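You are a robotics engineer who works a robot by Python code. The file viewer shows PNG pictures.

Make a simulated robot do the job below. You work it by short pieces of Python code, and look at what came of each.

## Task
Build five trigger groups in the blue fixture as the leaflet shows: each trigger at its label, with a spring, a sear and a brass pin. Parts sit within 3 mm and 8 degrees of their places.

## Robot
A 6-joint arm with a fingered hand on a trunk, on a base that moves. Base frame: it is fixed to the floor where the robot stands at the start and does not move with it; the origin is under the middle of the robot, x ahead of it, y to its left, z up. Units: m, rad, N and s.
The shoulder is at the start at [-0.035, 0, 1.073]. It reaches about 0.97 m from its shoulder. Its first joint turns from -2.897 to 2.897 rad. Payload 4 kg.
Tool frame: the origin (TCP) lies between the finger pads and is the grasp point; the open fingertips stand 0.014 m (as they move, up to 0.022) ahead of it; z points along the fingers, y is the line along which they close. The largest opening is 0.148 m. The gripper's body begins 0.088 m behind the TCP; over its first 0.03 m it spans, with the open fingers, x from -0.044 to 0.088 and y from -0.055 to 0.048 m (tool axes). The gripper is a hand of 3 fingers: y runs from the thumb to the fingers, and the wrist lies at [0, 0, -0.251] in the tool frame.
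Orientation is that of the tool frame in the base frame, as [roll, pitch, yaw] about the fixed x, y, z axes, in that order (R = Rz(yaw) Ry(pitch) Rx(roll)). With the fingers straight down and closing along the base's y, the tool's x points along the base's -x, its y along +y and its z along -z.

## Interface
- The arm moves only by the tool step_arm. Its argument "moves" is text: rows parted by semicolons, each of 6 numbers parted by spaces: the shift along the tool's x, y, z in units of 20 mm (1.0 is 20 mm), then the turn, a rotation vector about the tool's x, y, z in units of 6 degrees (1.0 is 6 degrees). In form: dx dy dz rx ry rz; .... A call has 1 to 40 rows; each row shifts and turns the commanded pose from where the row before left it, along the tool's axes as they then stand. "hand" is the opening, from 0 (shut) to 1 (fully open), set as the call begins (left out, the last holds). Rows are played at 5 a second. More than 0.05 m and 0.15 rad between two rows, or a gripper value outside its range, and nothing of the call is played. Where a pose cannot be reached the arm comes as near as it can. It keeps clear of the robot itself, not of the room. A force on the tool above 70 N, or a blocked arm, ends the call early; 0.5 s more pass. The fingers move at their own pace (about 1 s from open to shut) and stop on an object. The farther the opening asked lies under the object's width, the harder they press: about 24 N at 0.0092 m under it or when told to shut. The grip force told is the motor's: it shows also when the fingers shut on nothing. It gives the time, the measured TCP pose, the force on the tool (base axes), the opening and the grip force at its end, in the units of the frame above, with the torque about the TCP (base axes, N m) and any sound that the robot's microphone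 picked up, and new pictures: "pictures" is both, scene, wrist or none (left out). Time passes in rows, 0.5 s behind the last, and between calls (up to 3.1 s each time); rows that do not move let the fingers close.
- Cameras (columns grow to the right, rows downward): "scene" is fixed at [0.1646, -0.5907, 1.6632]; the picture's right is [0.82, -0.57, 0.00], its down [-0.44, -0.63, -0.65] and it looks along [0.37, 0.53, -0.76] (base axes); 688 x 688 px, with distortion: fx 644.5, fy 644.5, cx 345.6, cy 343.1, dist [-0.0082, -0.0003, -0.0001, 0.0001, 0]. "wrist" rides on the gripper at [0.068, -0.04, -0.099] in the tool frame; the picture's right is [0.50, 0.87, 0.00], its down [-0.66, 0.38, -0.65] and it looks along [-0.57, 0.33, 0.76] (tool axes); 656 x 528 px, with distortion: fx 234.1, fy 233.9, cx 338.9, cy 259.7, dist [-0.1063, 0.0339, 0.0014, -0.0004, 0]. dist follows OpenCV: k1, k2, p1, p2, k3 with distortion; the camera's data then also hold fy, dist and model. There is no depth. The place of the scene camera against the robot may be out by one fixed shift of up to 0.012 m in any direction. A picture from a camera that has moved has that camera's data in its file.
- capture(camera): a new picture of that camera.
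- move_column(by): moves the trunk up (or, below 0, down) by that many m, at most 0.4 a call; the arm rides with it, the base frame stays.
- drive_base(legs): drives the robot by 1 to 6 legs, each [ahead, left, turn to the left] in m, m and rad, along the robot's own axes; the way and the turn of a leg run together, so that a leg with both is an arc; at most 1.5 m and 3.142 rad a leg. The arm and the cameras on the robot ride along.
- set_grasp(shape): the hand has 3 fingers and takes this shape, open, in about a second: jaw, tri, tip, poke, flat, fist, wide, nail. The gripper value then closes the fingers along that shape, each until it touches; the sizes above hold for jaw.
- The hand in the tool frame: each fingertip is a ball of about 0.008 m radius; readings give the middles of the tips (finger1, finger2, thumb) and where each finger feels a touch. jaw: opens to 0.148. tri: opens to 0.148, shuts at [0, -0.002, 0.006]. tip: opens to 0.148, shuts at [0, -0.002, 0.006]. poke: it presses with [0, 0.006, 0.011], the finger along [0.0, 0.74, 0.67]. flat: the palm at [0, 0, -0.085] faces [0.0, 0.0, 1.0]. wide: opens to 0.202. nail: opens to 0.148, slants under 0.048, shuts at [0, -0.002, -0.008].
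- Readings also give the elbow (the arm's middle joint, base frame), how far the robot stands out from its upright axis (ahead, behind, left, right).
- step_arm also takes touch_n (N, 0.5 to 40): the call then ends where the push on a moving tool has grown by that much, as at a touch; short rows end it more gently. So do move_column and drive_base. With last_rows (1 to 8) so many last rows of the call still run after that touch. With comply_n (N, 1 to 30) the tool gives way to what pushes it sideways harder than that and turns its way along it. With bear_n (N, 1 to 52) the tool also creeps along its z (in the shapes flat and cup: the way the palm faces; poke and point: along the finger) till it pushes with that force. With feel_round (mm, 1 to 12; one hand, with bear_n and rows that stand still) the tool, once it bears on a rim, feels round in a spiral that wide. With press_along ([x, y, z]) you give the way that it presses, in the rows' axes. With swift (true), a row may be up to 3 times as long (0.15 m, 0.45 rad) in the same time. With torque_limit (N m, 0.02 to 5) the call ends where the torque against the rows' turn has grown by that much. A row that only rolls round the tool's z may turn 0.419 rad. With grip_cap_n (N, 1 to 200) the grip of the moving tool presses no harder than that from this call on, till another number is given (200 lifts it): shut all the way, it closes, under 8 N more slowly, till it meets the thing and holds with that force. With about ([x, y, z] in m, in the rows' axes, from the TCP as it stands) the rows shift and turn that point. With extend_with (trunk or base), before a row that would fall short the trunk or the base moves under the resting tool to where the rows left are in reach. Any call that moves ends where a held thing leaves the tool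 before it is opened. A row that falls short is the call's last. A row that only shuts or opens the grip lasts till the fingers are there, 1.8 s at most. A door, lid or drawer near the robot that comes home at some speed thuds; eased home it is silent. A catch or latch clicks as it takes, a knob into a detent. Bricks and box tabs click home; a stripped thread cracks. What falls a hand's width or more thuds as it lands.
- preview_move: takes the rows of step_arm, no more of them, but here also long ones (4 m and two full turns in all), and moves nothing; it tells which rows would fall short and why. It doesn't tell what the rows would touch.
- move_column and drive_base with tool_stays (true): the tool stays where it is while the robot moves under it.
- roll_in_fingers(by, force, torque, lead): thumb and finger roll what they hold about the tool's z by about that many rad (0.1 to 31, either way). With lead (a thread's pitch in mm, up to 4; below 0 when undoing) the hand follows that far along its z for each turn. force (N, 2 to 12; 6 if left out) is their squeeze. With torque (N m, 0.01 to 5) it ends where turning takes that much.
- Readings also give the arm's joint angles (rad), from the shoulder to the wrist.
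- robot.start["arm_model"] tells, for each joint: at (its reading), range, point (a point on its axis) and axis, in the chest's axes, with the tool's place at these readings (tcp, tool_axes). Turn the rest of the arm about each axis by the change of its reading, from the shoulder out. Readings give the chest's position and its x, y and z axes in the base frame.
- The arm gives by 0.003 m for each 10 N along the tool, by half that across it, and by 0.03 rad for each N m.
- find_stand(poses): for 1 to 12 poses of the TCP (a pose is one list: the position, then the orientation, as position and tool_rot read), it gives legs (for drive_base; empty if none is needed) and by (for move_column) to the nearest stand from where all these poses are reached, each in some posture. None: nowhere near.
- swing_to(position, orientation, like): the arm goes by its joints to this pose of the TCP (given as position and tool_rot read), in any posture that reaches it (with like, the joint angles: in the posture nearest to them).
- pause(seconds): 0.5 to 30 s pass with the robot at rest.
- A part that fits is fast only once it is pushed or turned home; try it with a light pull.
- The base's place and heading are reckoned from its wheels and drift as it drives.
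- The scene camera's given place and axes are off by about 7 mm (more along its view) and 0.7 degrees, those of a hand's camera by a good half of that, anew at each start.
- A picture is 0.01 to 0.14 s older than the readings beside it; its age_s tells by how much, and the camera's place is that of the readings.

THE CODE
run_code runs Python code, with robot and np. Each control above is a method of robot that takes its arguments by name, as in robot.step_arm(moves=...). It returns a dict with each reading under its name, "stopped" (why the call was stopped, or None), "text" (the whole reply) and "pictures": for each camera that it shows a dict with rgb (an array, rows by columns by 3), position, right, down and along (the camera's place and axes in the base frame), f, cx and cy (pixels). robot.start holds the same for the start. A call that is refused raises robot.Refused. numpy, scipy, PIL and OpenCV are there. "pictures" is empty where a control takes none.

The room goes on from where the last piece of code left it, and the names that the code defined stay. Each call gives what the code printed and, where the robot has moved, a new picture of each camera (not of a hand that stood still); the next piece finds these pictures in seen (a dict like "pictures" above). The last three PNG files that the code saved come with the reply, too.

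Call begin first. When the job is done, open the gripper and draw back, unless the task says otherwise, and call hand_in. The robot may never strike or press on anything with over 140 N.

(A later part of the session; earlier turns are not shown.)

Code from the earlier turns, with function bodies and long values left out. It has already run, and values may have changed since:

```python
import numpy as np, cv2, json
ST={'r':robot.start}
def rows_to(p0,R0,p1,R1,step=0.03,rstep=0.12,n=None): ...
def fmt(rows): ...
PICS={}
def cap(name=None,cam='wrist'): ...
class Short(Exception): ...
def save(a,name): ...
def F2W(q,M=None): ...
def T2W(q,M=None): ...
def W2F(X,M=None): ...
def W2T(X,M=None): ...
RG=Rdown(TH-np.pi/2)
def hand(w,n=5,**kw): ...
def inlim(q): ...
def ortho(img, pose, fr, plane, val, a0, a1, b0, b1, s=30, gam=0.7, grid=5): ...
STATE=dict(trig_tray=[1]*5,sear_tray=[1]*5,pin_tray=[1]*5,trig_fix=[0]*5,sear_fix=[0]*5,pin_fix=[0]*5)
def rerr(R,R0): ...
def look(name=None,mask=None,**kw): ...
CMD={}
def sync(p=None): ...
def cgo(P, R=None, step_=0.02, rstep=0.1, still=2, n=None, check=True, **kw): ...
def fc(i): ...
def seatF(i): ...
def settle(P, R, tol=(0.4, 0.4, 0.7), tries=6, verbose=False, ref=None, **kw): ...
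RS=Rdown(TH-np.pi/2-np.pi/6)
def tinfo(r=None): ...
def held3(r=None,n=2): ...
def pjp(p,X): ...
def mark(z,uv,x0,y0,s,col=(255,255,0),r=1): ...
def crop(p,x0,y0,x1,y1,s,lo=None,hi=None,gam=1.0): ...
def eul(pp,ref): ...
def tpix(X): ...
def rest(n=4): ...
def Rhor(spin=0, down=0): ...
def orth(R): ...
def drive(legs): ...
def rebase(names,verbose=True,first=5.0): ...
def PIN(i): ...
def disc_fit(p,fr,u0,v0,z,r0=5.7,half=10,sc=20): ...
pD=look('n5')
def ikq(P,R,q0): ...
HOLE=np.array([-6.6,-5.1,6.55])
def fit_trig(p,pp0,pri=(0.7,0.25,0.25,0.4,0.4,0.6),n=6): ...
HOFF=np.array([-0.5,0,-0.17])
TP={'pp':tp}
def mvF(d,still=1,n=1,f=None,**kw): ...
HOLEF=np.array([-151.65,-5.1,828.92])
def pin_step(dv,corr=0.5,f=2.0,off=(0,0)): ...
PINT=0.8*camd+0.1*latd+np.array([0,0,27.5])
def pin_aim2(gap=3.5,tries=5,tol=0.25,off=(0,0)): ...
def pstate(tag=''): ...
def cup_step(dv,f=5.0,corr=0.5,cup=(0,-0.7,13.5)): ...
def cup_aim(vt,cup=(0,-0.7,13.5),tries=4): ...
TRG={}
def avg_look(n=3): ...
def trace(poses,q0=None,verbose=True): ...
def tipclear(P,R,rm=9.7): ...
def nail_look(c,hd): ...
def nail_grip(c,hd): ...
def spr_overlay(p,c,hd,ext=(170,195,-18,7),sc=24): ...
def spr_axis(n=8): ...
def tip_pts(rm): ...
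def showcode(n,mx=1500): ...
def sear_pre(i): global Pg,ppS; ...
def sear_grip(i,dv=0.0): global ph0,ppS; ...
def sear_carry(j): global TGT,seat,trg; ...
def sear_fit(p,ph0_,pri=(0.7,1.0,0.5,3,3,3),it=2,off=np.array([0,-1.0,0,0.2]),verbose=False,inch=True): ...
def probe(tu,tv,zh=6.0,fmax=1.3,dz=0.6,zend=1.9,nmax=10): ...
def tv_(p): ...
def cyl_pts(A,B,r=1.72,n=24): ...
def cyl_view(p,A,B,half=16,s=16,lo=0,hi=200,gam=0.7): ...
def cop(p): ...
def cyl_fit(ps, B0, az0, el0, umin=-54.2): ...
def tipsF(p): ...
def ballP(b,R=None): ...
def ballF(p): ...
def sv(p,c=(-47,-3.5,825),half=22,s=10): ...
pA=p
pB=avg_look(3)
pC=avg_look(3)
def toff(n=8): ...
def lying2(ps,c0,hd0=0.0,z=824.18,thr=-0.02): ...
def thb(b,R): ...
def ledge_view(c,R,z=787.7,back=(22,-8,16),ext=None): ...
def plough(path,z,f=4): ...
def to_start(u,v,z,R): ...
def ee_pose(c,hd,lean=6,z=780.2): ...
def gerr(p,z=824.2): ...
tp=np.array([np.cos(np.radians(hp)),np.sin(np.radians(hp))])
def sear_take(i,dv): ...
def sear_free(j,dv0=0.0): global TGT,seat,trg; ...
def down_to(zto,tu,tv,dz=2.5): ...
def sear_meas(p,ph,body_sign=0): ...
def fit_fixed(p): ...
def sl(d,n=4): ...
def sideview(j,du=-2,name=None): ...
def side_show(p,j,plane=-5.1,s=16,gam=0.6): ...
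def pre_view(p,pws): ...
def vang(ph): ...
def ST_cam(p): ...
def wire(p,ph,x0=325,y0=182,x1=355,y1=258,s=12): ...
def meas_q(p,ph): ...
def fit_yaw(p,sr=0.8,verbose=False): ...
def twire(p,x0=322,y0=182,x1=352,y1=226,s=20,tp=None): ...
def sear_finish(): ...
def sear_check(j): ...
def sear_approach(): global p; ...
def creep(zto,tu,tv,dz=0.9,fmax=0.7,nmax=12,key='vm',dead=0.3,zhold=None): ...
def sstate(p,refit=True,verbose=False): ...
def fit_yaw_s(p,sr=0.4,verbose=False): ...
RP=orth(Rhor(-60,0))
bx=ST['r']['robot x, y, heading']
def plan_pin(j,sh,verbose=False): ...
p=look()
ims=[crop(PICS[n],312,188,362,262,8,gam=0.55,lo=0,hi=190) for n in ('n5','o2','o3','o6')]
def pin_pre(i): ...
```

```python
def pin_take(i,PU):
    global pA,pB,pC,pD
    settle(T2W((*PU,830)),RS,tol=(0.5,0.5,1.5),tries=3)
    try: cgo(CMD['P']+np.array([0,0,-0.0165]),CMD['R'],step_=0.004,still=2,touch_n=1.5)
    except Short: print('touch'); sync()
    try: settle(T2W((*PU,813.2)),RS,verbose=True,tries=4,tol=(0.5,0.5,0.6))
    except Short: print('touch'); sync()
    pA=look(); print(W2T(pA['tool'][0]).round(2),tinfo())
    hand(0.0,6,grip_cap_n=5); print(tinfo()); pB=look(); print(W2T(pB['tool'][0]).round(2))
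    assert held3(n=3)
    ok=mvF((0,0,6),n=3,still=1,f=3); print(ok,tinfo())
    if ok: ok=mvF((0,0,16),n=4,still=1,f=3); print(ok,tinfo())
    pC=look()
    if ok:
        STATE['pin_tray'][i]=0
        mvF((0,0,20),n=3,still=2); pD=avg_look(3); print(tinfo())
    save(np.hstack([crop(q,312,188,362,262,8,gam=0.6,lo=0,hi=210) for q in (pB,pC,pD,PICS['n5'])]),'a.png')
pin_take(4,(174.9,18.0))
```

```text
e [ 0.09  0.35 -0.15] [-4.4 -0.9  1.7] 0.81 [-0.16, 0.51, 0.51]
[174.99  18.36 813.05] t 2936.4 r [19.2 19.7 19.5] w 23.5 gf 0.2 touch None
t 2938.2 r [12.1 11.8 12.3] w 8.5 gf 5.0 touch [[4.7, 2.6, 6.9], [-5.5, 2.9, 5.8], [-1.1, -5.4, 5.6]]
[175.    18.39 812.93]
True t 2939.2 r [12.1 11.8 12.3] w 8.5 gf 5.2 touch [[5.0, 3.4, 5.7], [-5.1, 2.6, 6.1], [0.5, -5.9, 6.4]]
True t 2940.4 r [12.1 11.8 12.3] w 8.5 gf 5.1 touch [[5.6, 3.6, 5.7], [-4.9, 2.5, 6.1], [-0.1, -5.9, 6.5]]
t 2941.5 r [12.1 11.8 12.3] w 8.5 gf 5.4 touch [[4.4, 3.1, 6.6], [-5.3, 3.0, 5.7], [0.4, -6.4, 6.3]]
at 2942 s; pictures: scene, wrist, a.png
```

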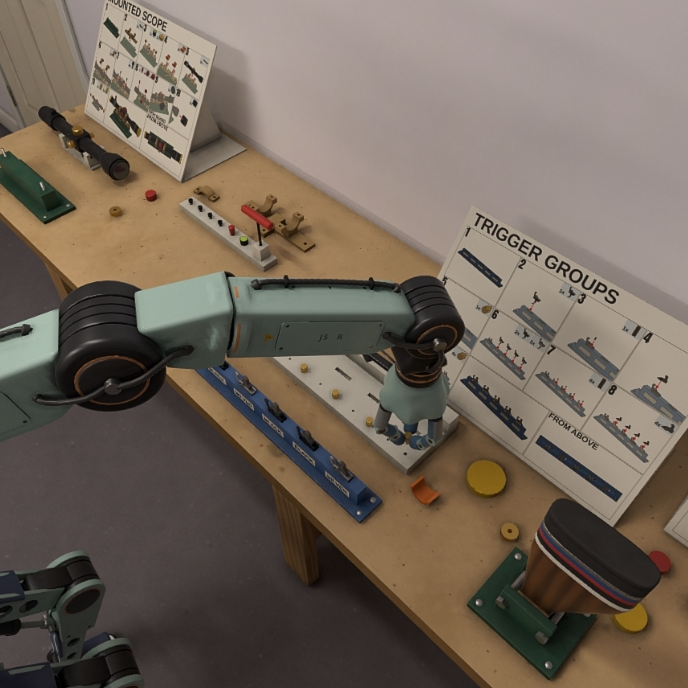

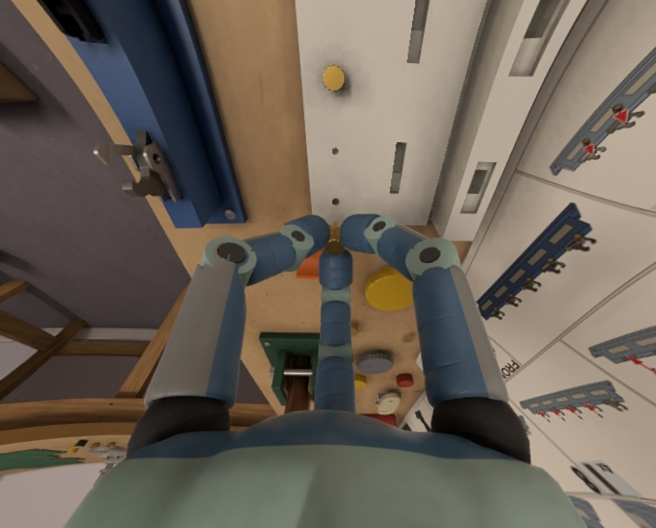

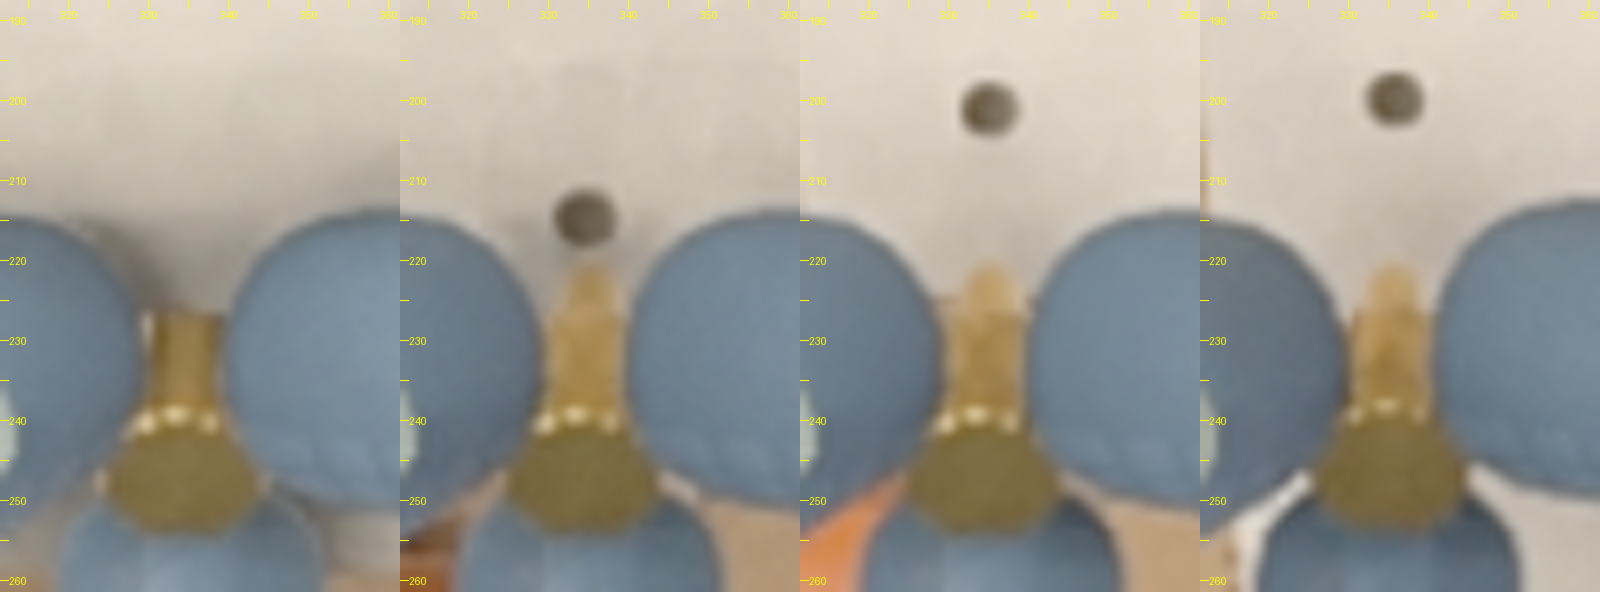

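```python
def pin_path(j):
    hu=fc(j)-7.7
    return [(F2W((hu,10,930)),orth(Rhor(-75,85)))]+[(F2W((hu,v_,z_)),orth(Rhor(sp_,d_))) for sp_,d_,v_,z_ in [(-60,65,0,930),(-60,45,-15,925),(-60,25,-35,910),(-60,5,-48,880)]]+[(F2W((hu,-50,855)),RP)]
def preview(seq):
    rows=[]; P,R=CMD['P'],CMD['R']
    for P1,R1 in seq: rows+=rows_to(P,R,P1,R1,0.06,0.15); P,R=P1,R1
    r=robot.preview_move(moves=fmt(rows)); print(len(rows),r['text'][:700])
seq=[(np.r_[CMD['P'][:2],0.91],RS)]+pin_path(4)+[(F2W((fc(4)-7.7,-55,829)),RP),(F2W((fc(4)-7.7,-25,829)),RP)]
trace([(CMD['P'],CMD['R'])]+seq); preview(seq)
```

```text
[180. 101. 910.] [0.33 1.01 0.   0.57 0.06 1.4  0.01] min|q6| 1.34 True
[136.  10. 930.] [0.36 0.56 0.   1.42 0.13 0.94 0.18] min|q6| 0.94 True
[136.   0. 930.] [ 0.46  0.41  0.    1.77  0.66  0.54 -0.1 ] min|q6| 0.54 True
[136. -15. 925.] [ 0.56  0.39  0.    2.04  1.74  0.58 -1.23] min|q6| 0.47 True
[136. -35. 910.] [ 0.66  0.55  0.    2.2   2.18  1.05 -1.79] min|q6| 0.68 True
[136. -48. 880.] [ 0.7   0.86  0.    2.16  2.26  1.57 -2.03] min|q6| 1.19 True
[136. -50. 855.] [ 0.69  0.99  0.    2.09  2.27  1.7  -2.08] min|q6| 1.64 True
[136. -55. 829.] [ 0.69  1.06  0.    2.05  2.27  1.72 -2.11] min|q6| 1.71 True
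[136. -25. 829.] [ 0.64  1.06  0.    2.    2.33  1.68 -2.06] min|q6| 1.68 True
18 every row is in reach
fingertips at the last pose, as now bent (base frame): [[0.403, -0.2, 0.842], [0.405, -0.21, 0.824], [0.402, -0.189, 0.824]]
at 2942 s; pictures: scene, wrist
```

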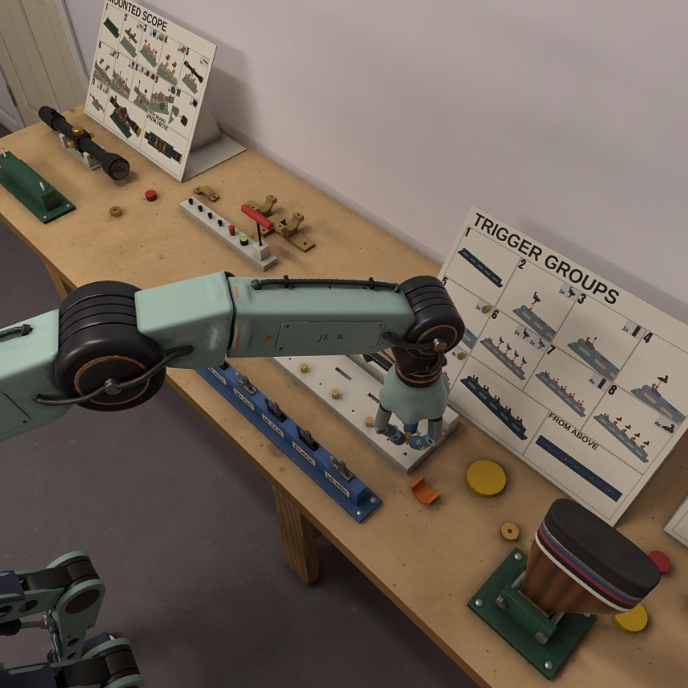

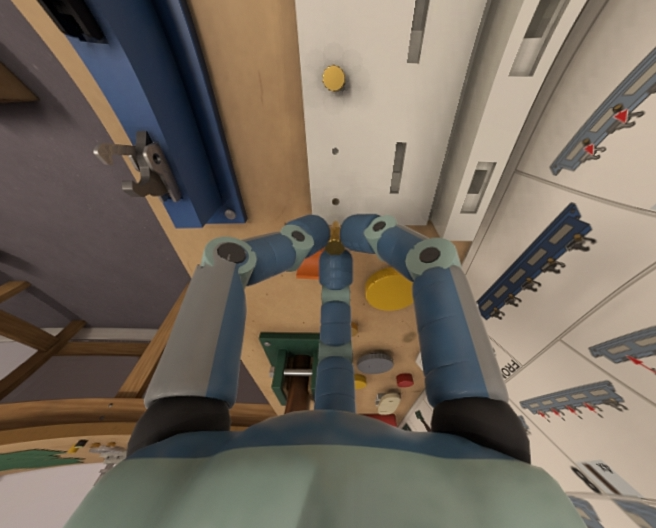

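```python
def pin_carry(j):
    cgo(np.r_[CMD['P'][:2],0.91],RS,still=0,step_=0.015)
    for k,(P_,R_) in enumerate(pin_path(j)):
        cgo(P_,R_,still=0,step_=0.02 if k==0 else 0.012,rstep=0.06); assert held3(n=3),tinfo()
    rest(2); p=avg_look(3); print(W2F(p['tool'][0]).round(2),p['q'],rerr(p['tool'][1],RP),tinfo(),ST['r']['joint angles']); return p
p=pin_carry(4)
save(crop(p,300,165,380,265,8,gam=0.6,lo=0,hi=200),'a.png')
```

```text
[135.85 -50.51 854.16] {'n': 576, 'inl': 0.84, 'd': [-0.1, 0.2, -0.7, -0.1, -1.4, -0.1], 'sd': [0.26, 0.15, 0.2]} [-1.8 -5.9 -1.2] t 2953.0 r [12.1 11.4 12.3] w 9.0 gf 5.1 touch [[4.5, 3.0, 6.0], [-5.0, 1.9, 5.9], [0.7, -6.3, 5.0]] [0.689, 0.986, 0.0, 2.1, 2.276, 1.698, -2.087]
at 2953 s; pictures: scene, wrist, a.png
```

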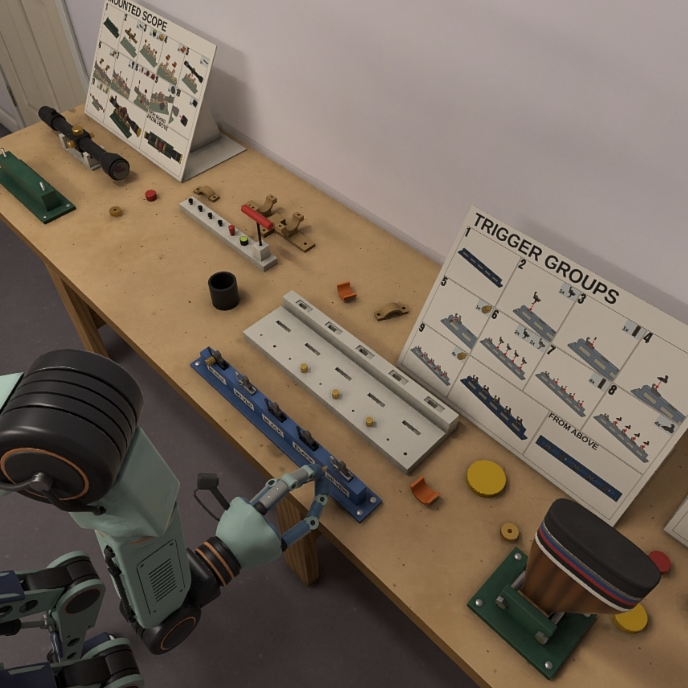

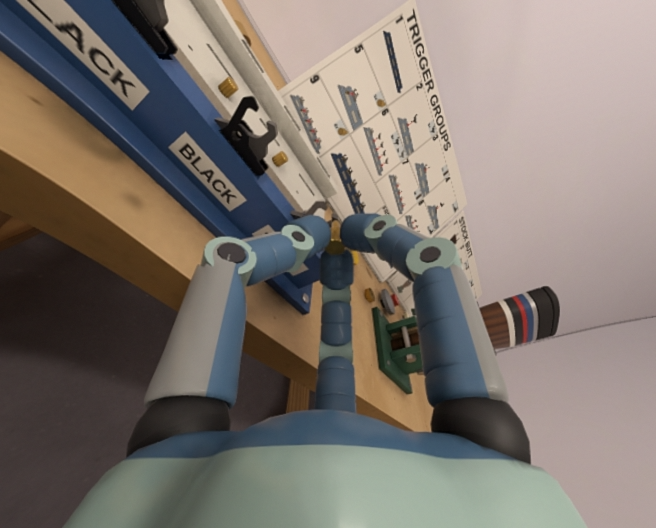

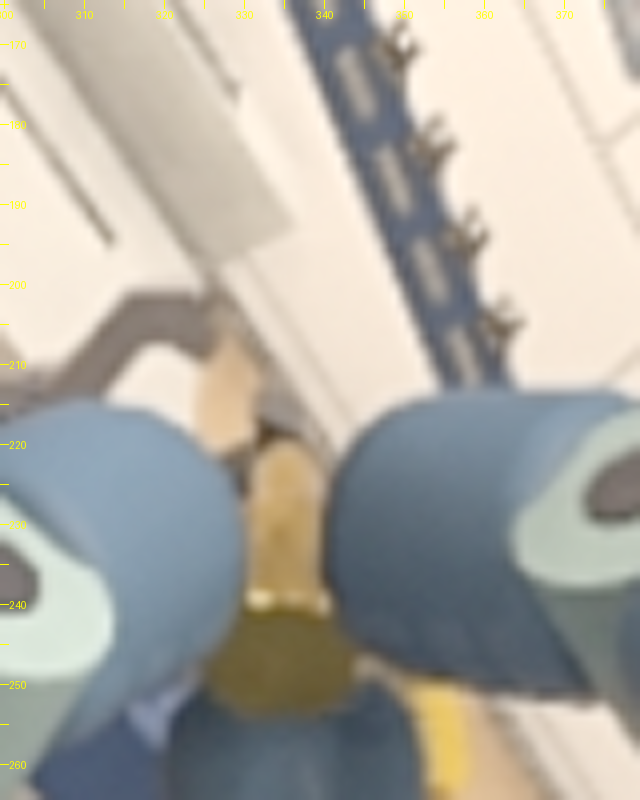

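```python
def pin_front(j):
    global tp,HOLEF
    p=look(); hu=W2F(TRG[j][0]@HOLE/1000+TRG[j][1])[0]-0.5
    cgo(CMD['P']+F2W((hu,-48,829.3))-p['tool'][0],RP,step_=0.008,still=2,touch_n=3)
    p=avg_look(4); print(W2F(p['tool'][0]).round(2),p['q'],rerr(p['tool'][1],RP),tinfo())
    tp,inf=fit_trig(p,TRG[j]); TP['pp']=tp; print(inf,W2F(tp[0]@HOLE/1000+tp[1]).round(2),'nominal',W2F(TRG[j][0]@HOLE/1000+TRG[j][1]).round(2),eul(tp,seatF(j)).round(1))
    HOLEF=W2F(tp[0]@HOLE/1000+tp[1])+HOFF
    print('tip',W2F(p['tool'][1]@PINT/1000+p['tool'][0]).round(2),'HOLEF',HOLEF.round(2))
    return p
def pview(p,tp,x0=312,y0=188,x1=362,y1=260,s=12,hi=150):
    z=crop(p,x0,y0,x1,y1,s,gam=0.6,lo=0,hi=hi)
    t=np.linspace(0,6.283,24)
    Cc=np.array([F2W(HOLEF+np.array([2.7*np.cos(a),0,2.7*np.sin(a)])) for a in t])
    z2=mark(z,pjp(p,Cc),x0,y0,s,r=2)
    Cc=np.array([tp[0]@np.array([u,-5.1,zz])/1000+tp[1] for u,zz in [(-13.2,0),(-13.2,3),(-13.1,6.2),(-15,12),(-17,18),(-18.8,23.2),(-10.6,11.8),(-12.4,16.3),(-14.1,20.8),(-6,12),(-2.9,12),(1,8)]])
    z2=mark(z2,pjp(p,Cc),x0,y0,s,r=2,col=(255,0,0))
    Cc=np.array([(PINT+np.array([2.45*np.cos(a),2.45*np.sin(a),0]))/1000 for a in t])
    z2=mark(z2,tpix(Cc),x0,y0,s,r=2,col=(0,255,0))
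    return np.hstack([z,z2])
p=pin_front(4); save(pview(p,tp,hi=200),'a.png')
```

```text
[136.12 -46.89 829.57] {'n': 403, 'inl': 0.87, 'd': [-0.4, 0.8, -0.3, -0.4, -1.6, 0.1], 'sd': [0.32, 0.14, 0.2]} [-1.2 -5.5 -1.5] t 2954.6 r [12.1 11.4 12.3] w 8.9 gf 5.0 touch [[5.4, 2.7, 5.8], [-4.8, 2.4, 6.0], [0.6, -7.0, 5.0]]
{'d': array([-0.94,  0.06,  0.08, -0.05, -0.05, -0.1 ]), 'sd': array([0.19, 0.24, 0.14, 0.39, 0.36, 0.58]), 'sc': 113.9, 'n': 279, 'inl': 0.51} [135.75  -4.97 829.16] nominal [136.34  -5.05 829.01] [-0.2  0.4  0. ]
tip [135.51 -19.39 830.02] HOLEF [135.25  -4.97 828.99]
at 2955 s; pictures: scene, wrist, a.png
```

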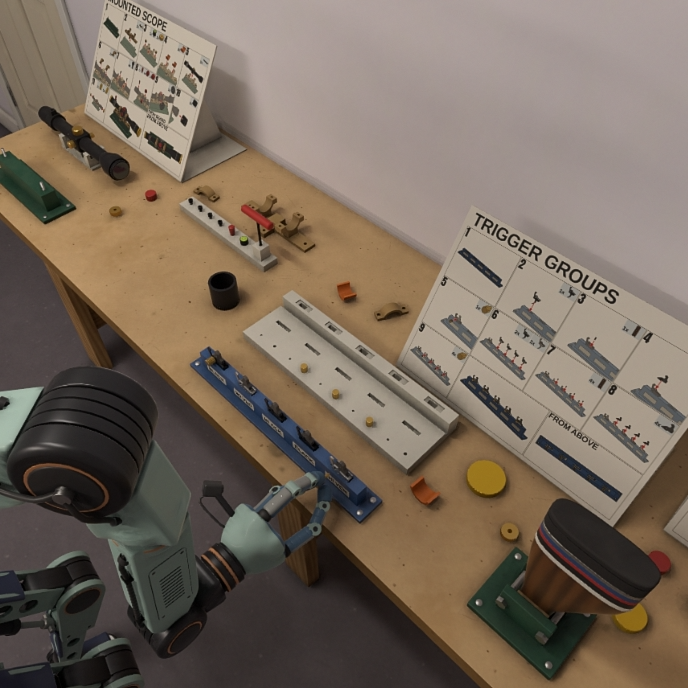

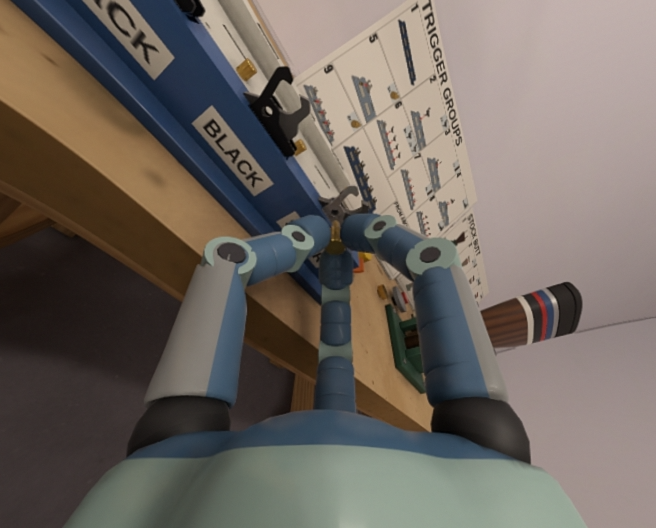

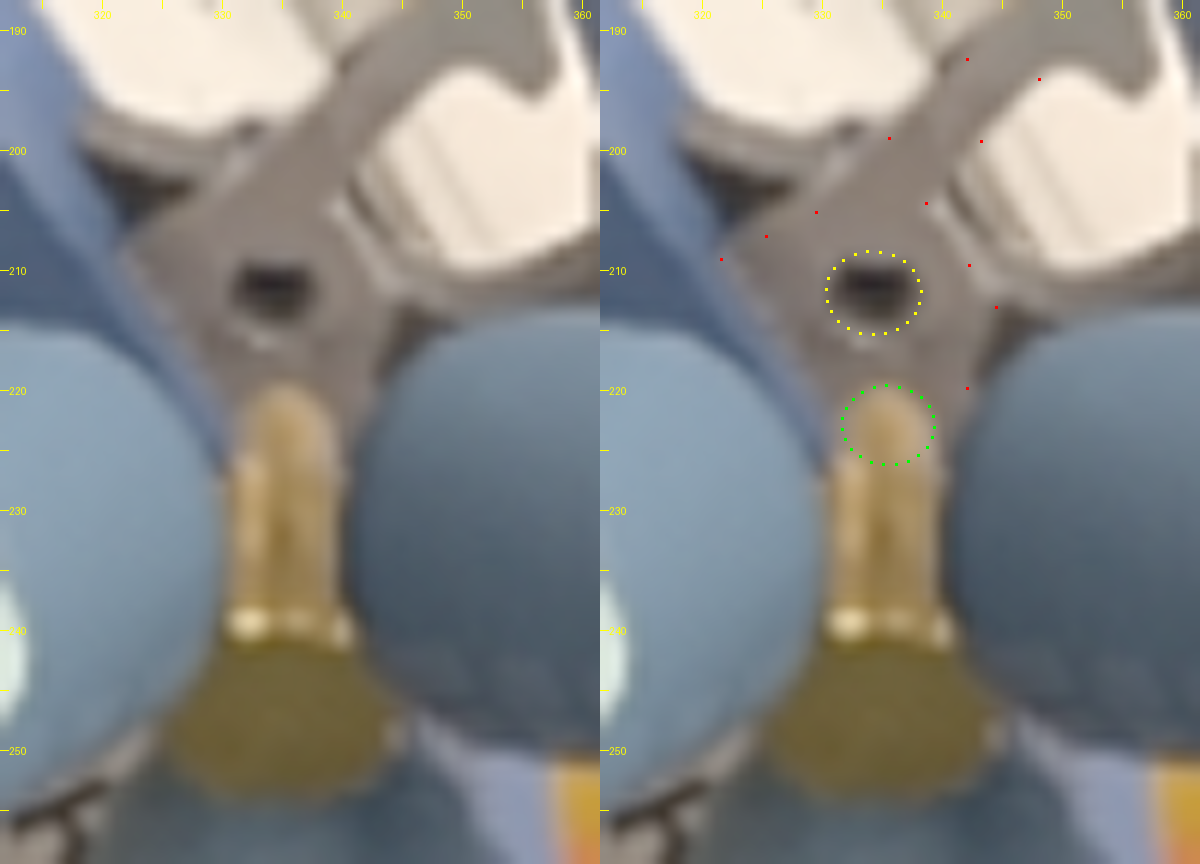

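```python
camd=np.array([0.866,-0.5,0]); latd=np.array([0.5,0.866,0])
def pin_wire(p,c0,c1,hole,x0=316,y0=200,x1=354,y1=260,s=12,hi=200,z0=3.5):
    z=crop(p,x0,y0,x1,y1,s,gam=0.6,lo=0,hi=hi); t=np.linspace(0,6.283,24)
    ax=lambda zz:(c0[0]+(c1[0]-c0[0])*(zz-6)/21.5)*camd+(c0[1]+(c1[1]-c0[1])*(zz-6)/21.5)*latd+np.array([0,0,zz])
    for zz,r,col in [(z0,5.5,(255,0,0)),(z0+13,5.7,(255,0,255)),(z0+23.6,2.45,(0,255,0)),(z0+27.6,0.9,(0,255,255))]:
        z=mark(z,tpix(np.array([(ax(zz)+np.array([r*np.cos(a),r*np.sin(a),0]))/1000 for a in t])),x0,y0,s,r=1,col=col)
    if hole is not None: z=mark(z,pjp(p,np.array([F2W(hole+np.array([2.7*np.cos(a),0,2.7*np.sin(a)])) for a in t])),x0,y0,s,r=2)
    return z
H0=np.array([-151.65,-5.1,828.92])
save(np.hstack([pin_wire(PICS['o2'],(0,0),(0,0),H0,hi=120),pin_wire(p,(0,0),(0,0),HOLEF-HOFF),pin_wire(pD,(0,0),(0,0),None,hi=230)]),'a.png')
```

```text
at 2955 s; pictures: a.png
```

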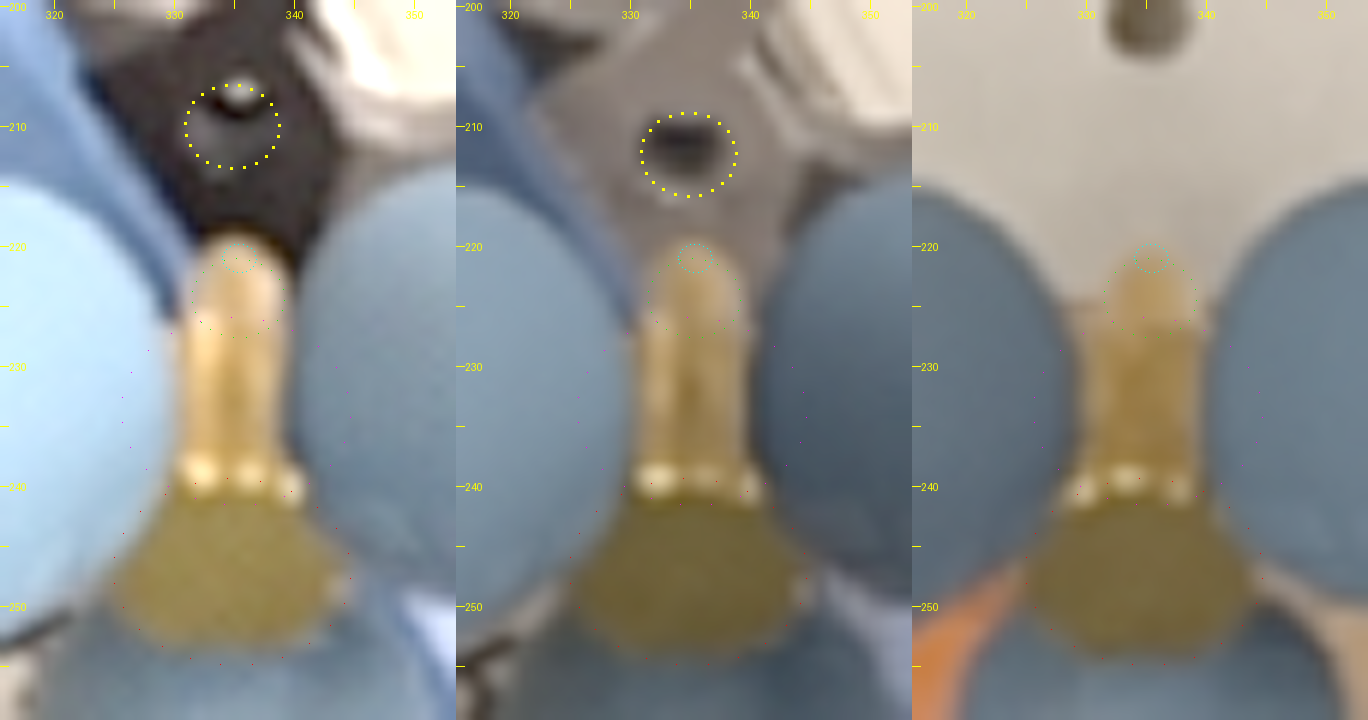

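```python
PINT=0.05*camd+0.1*latd+np.array([0,0,27.5]); HOFF=np.array([-0.05,0,0.05]); HOLEF=np.array([135.7,-5.05,829.2])
def pin_state(p):
    tip=W2F(p['tool'][1]@PINT/1000+p['tool'][0]); return tip-HOLEF
p,e=pin_aim2(6.0,off=(0.25,-0.3),tol=0.3); p=avg_look(3); print(pin_state(p).round(2),p['q'],tinfo())
tp2,inf=fit_trig(p,tp,pri=(0.6,0.1,0.2,0.2,0.2,0.3),n=3); print(W2F(tp2[0]@HOLE/1000+tp2[1]).round(2))
save(np.hstack([crop(p,316,200,354,260,12,gam=0.6,lo=0,hi=200),pin_wire(p,(0,0),(0.05,0.1),HOLEF)]),'a.png')
```

```text
aimed [-0.38  0.83 -0.54]
[ 0.63 -6.83  0.23] {'n': 403, 'inl': 0.88, 'd': [-0.6, 0.1, 1.0, 0.8, 0.2, 0.6], 'sd': [0.26, 0.13, 0.18]} t 2957.1 r [12.1 11.4 12.3] w 9.2 gf 4.8 touch [[4.3, 3.2, 5.9], [-5.1, 2.3, 6.0], [0.8, -6.2, 5.1]]
[135.47  -4.96 829.26]
at 2957 s; pictures: scene, wrist, a.png
```

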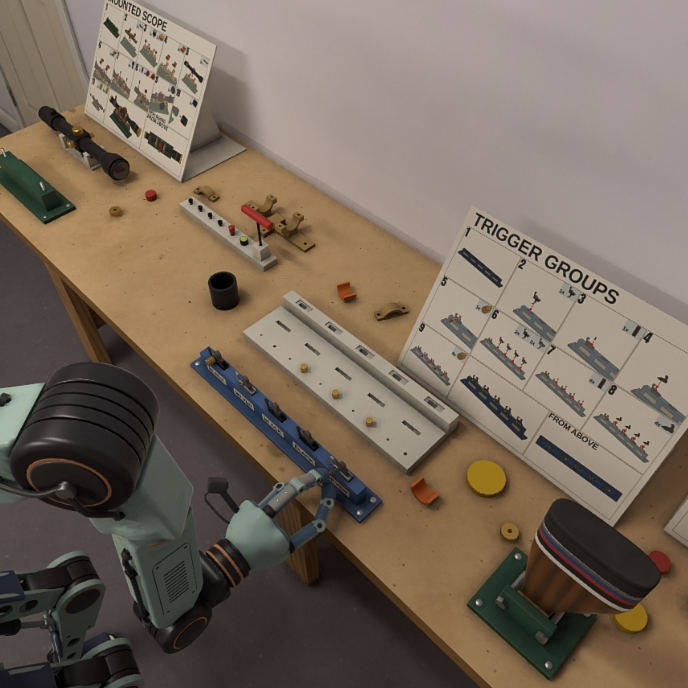

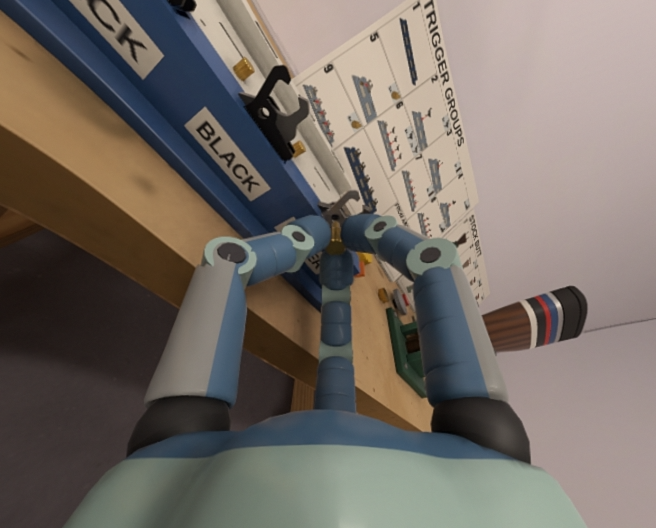

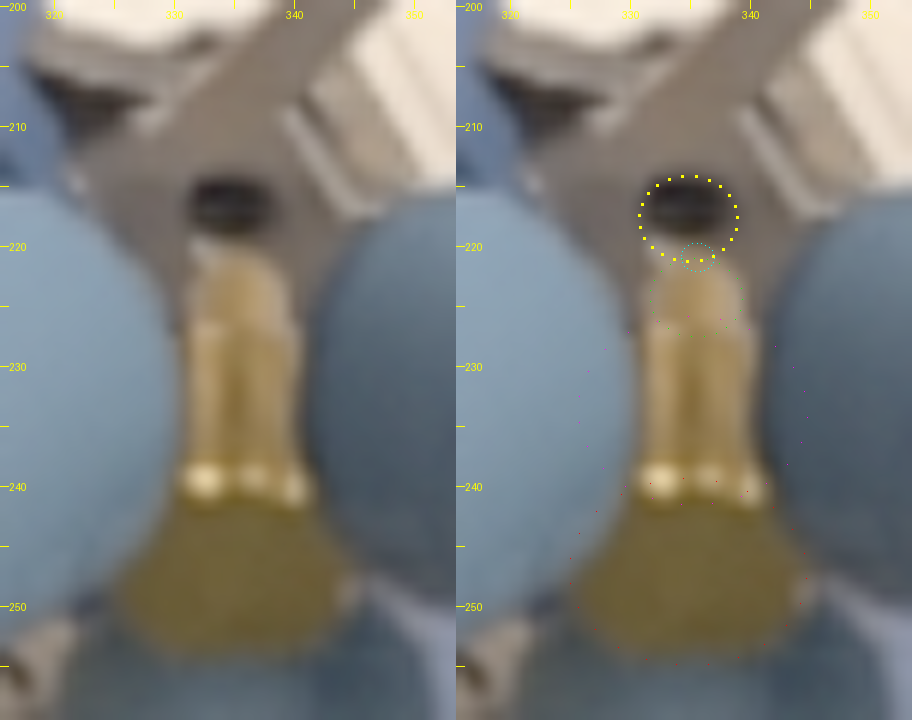

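```python
HOLEF[0]=135.55
def pin_feed(n=10,off=(0.25,-0.3),vend=6.3,fstop=3.0):
    ims=[]
    for k in range(n):
        ok,p,x,fo=pin_step(1.4,f=4.0,off=off); ims.append(crop(p,322,205,348,260,6,gam=0.6,lo=0,hi=190))
        if not ok or fo[1]<-fstop or x[1]>vend: break
    print(tinfo(),'TCP',W2F(p['tool'][0]).round(2)); save(np.hstack(ims),'a.png'); return p,x,fo
p,x,fo=pin_feed()
```

```text
free tip-hole [ 0.04 -4.94 -0.96] F [-0.02 -0.29 -0.17] w 0.0095 [0.006  0.0064 0.0046]
free tip-hole [ 0.18 -4.02  0.33] F [ 0.03 -0.11 -0.08] w 0.009 [0.0051 0.0055 0.0048]
free tip-hole [ 0.15 -2.53 -0.84] F [-0.01  0.01 -0.21] w 0.009 [0.0066 0.006  0.0053]
free tip-hole [-0.2  -0.27 -1.05] F [-0.03 -0.06  0.16] w 0.0087 [0.006  0.0064 0.0048]
free tip-hole [0.01 0.64 0.01] F [ 0.03 -0.63 -0.24] w 0.0087 [0.006  0.0054 0.0052]
free tip-hole [0.13 1.37 0.12] F [ 0.68 -1.51  0.01] w 0.008 [0.006  0.0069 0.0056]
free tip-hole [0.77 2.57 0.18] F [-0.12 -2.01  0.11] w 0.0081 [0.0057 0.0056 0.006 ]
free tip-hole [ 0.77  3.22 -0.02] F [ 0.18 -1.61  0.04] w 0.0085 [0.0059 0.0056 0.0061]
free tip-hole [ 0.19  4.59 -0.71] F [ 0.32 -1.67  1.1 ] w 0.0084 [0.0059 0.0064 0.0047]
free tip-hole [ 0.28  6.09 -0.65] F [ 0.03 -2.56  0.84] w 0.0082 [0.0063 0.0067 0.0054]
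t 2975.0 r [11.2 12.3 12.3] w 8.2 gf 5.5 touch [[4.9, 2.7, 6.3], [-5.0, 2.3, 6.7], [0.8, -6.5, 5.4]] TCP [135.83 -26.46 828.45]
at 2975 s; pictures: scene, wrist, a.png
```

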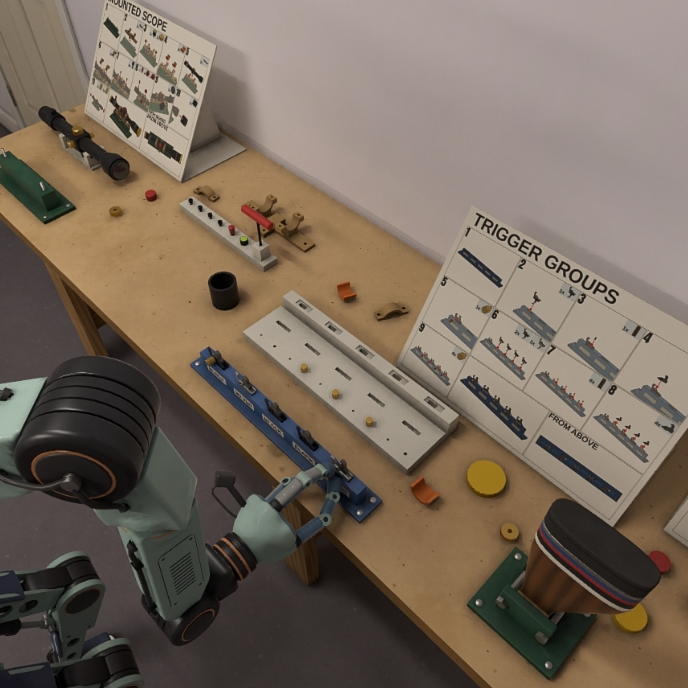

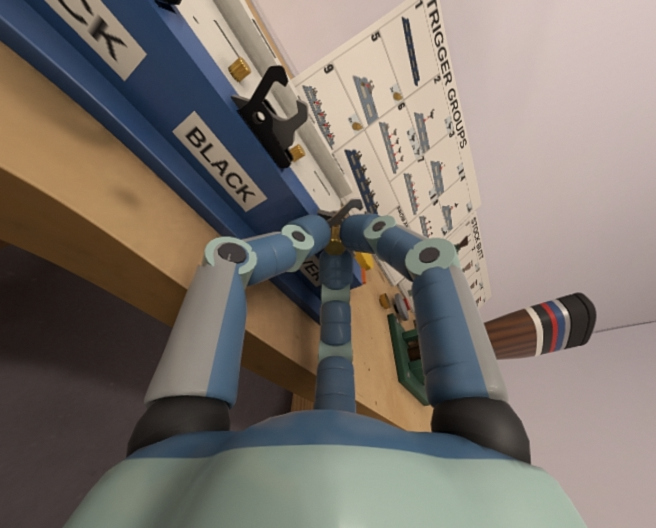

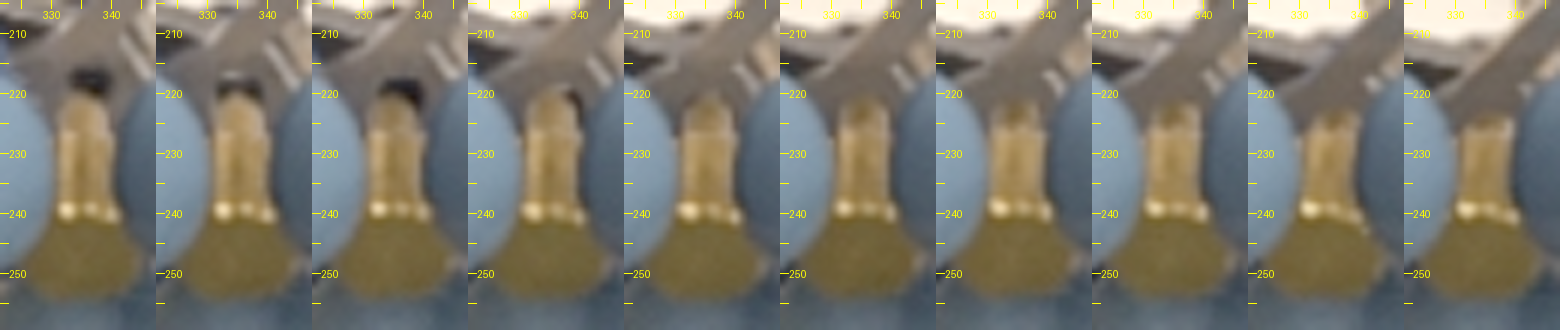

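```python
ok,p,x,fo=pin_step(0.8,f=4.0,off=(0.1,-0.1))
def pin_release():
    mvF((0,-0.6,0),still=2); p1=pstate('eased')
    hand(0.068,4); print(tinfo(),ST['r']['stopped']); hand(0.092,4); print(tinfo(),ST['r']['stopped']); p2=pstate('open')
    mvF((0,-6,0),n=3,still=1); p3=look(); mvF((0,-15,0),n=3,still=2); p4=pstate('back')
    save(np.hstack([crop(q,305,180,365,265,6,gam=0.6,lo=0,hi=200) for q in (p1,p2,p3,p4)]),'a.png'); return p4
p=pin_release()
```

```text
free tip-hole [ 0.47  6.21 -0.1 ] F [-0.02 -3.23  0.04] w 0.0082 [0.0058 0.0064 0.0056]
eased TCP [135.93 -26.35 829.07] tip-hole [ 0.46  6.2  -0.07] F [ 0.11 -3.69  0.13] w 0.0082 touch [[0.0047, 0.0029, 0.006], [-0.0048, 0.0022, 0.0054], [0.0002, -0.0063, 0.0059]]
t 2979.3 r [12.9 12.3 12.8] w 10.0 gf 0.0 touch [[5.1, 2.7, 5.6], [-6.9, 3.5, 11.1], [0.9, -10.5, 10.7]] None
t 2980.5 r [14.6 13.9 15.8] w 14.8 gf 0.0 touch [None, [-11.4, 5.6, 14.3], [1.7, -16.4, 14.2]] None
open TCP [135.94 -25.89 829.35] tip-hole [0.46 6.66 0.21] F [ 0.37 -2.41  0.5 ] w 0.0148 touch [None, [-0.0121, 0.0053, 0.0148], [0.0034, -0.0173, 0.0148]]
back TCP [135.53 -45.86 829.6 ] tip-hole [  0.04 -13.31   0.45] F [-0.09  0.03 -0.16] w 0.0152 touch None
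at 2985 s; pictures: scene, wrist, a.png
```

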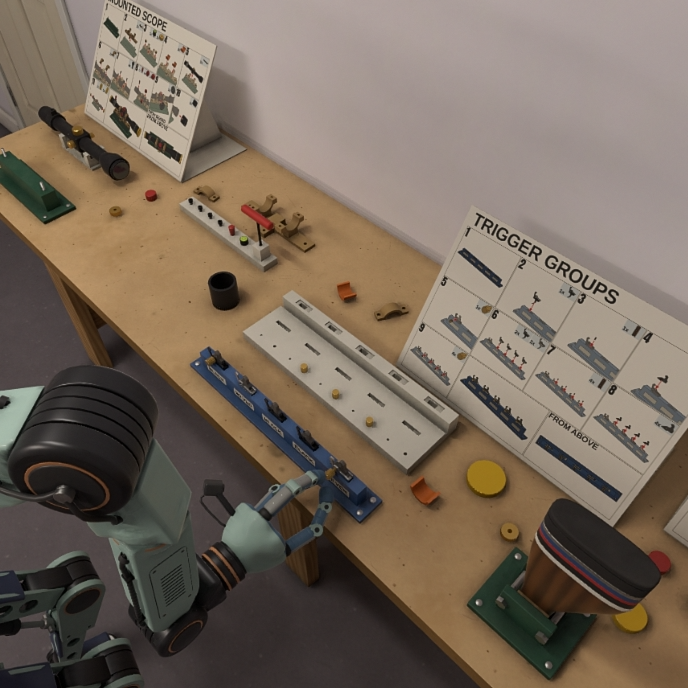

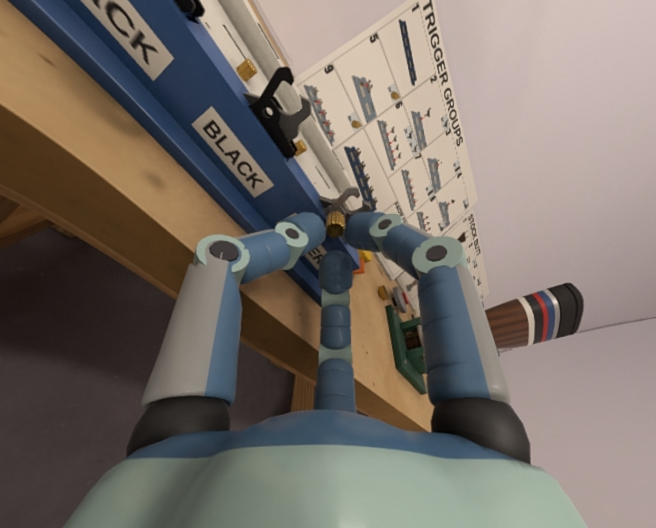

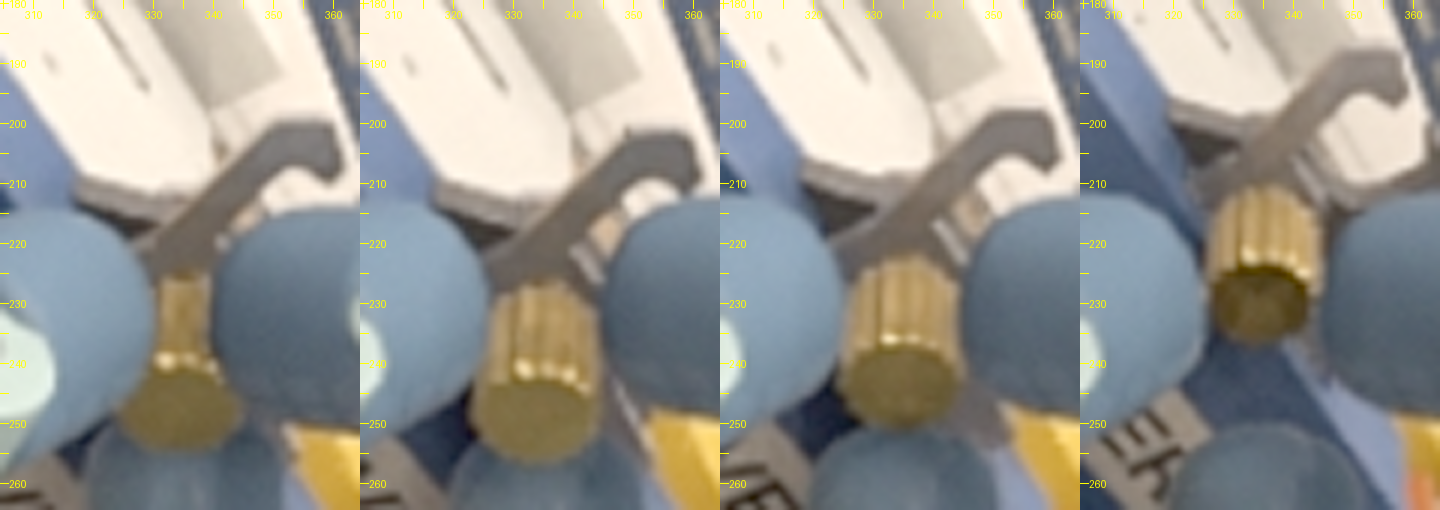

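```python
def pin_push(n=12,f=8,stop=9.0):
    for k in range(n):
        ok,p,fo=cup_step(1.3,f=f)
        if not ok or fo[1]<-stop: break
    return p,fo
hand(0.0,6,grip_cap_n=12); print(tinfo())
cup_aim(-42)
p,fo=pin_push()
save(crop(p,300,165,380,265,7,gam=0.6,lo=0,hi=200),'a.png')
```

```text
t 2986.6 r [5.8 7.2 5.8] w 0.0 gf 11.9 touch None
aim [-0.17  0.81  0.21]
free cup-hole [  0.23 -22.61  -1.17] TCPv -41.16 F [-0.11 -0.05 -0.05] w 0.0 None
free cup-hole [  0.25 -21.6   -0.07] TCPv -40.15 F [-0.25 -0.39 -0.19] w 0.0 None
free cup-hole [  0.35 -21.56  -0.53] TCPv -40.11 F [ 0.11 -3.85  0.79] w 0.0 None
free cup-hole [ -0.12 -20.94   0.97] TCPv -39.49 F [ 0.24 -3.96  0.59] w 0.0 None
free cup-hole [  0.27 -19.69   0.38] TCPv -38.24 F [ 0.14 -4.83  1.21] w 0.0 None
free cup-hole [ -0.89 -17.19  -0.24] TCPv -35.74 F [ 0.69 -4.73  1.03] w 0.0 None
!! HEARD snap 2999.8

free cup-hole [ -0.49 -15.51   0.12] TCPv -34.06 F [ 0.14 -4.32  0.91] w 0.0 None
free cup-hole [ -0.14 -15.23   0.13] TCPv -33.78 F [ 0.1  -6.39  1.52] w 0.0 None
free cup-hole [ -0.1  -15.11   0.5 ] TCPv -33.66 F [ 0.22 -7.36  0.92] w 0.0 None
free cup-hole [ -0.01 -15.02   0.43] TCPv -33.57 F [ -0.01 -10.59   2.67] w 0.0 None
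at 3008 s; pictures: scene, wrist, a.png
```

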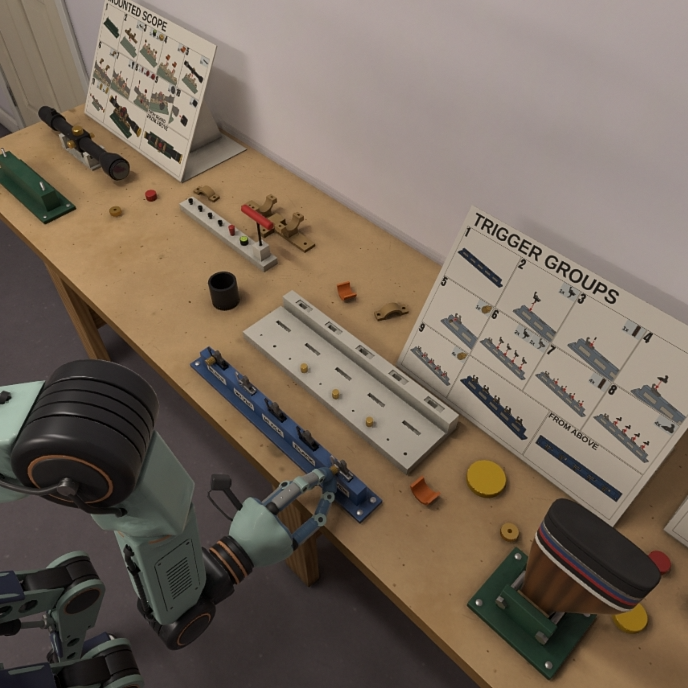

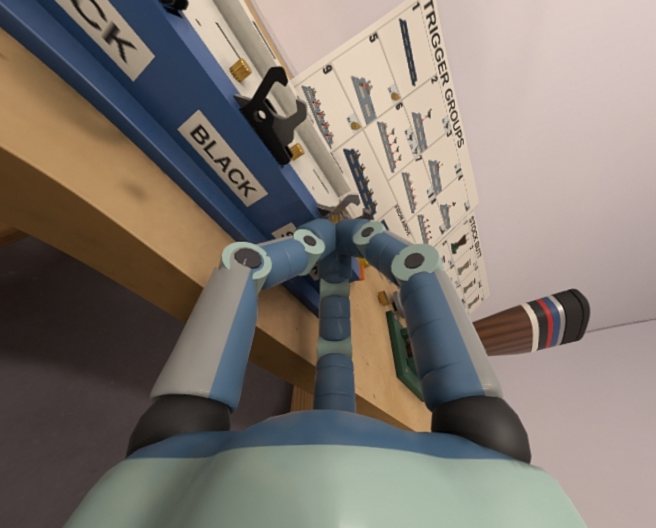

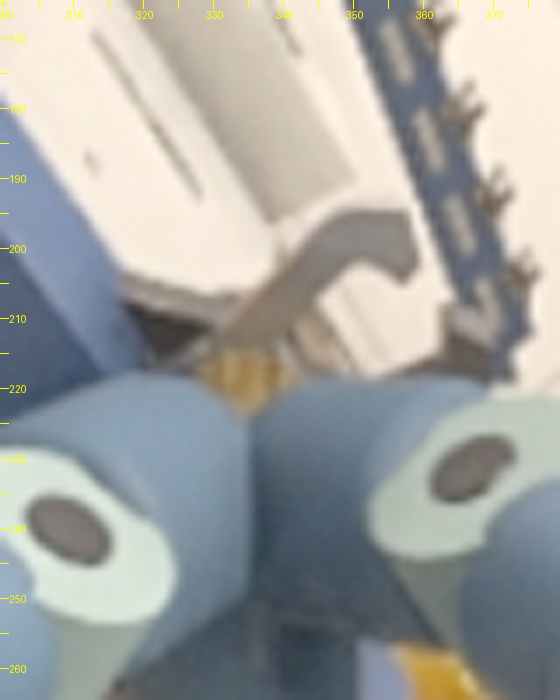

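```python
def pin_leave(j):
    mvF((0,-10,0),n=4,still=1); mvF((0,-16,0),n=2,still=1)
    sync(); CMD['R']=RP.copy(); STATE['pin_fix'][j]=1
    hu=fc(j)-7.7
    cgo(F2W((hu,-55,880)),orth(Rhor(-60,5)),still=0,hand=0.1,step_=0.015)
    for P_,R_ in pin_path(j)[:4][::-1]: cgo(P_,R_,still=0,step_=0.02,rstep=0.08)
    cgo(F2W((fc(j)+40,0,890)),RS,still=2); p=avg_look(3); PICS['pin%d_top'%j]=p
    a=ortho(p['rgb'],p['pose'],F2W,'z',829,hu-25,hu+35,-28,18,14,0.6); print(W2F(p['pose'][1]).round(1),p['q']); return p,a
p,a=pin_leave(4); save(a,'a.png')
```

```text
[104.5   2.2 991.2] {'n': 423, 'inl': 0.95, 'd': [-0.1, 0.4, -0.2, 0.0, 0.1, -0.7], 'sd': [0.14, 0.23, 0.24]}
at 3019 s; pictures: scene, wrist, a.png
```

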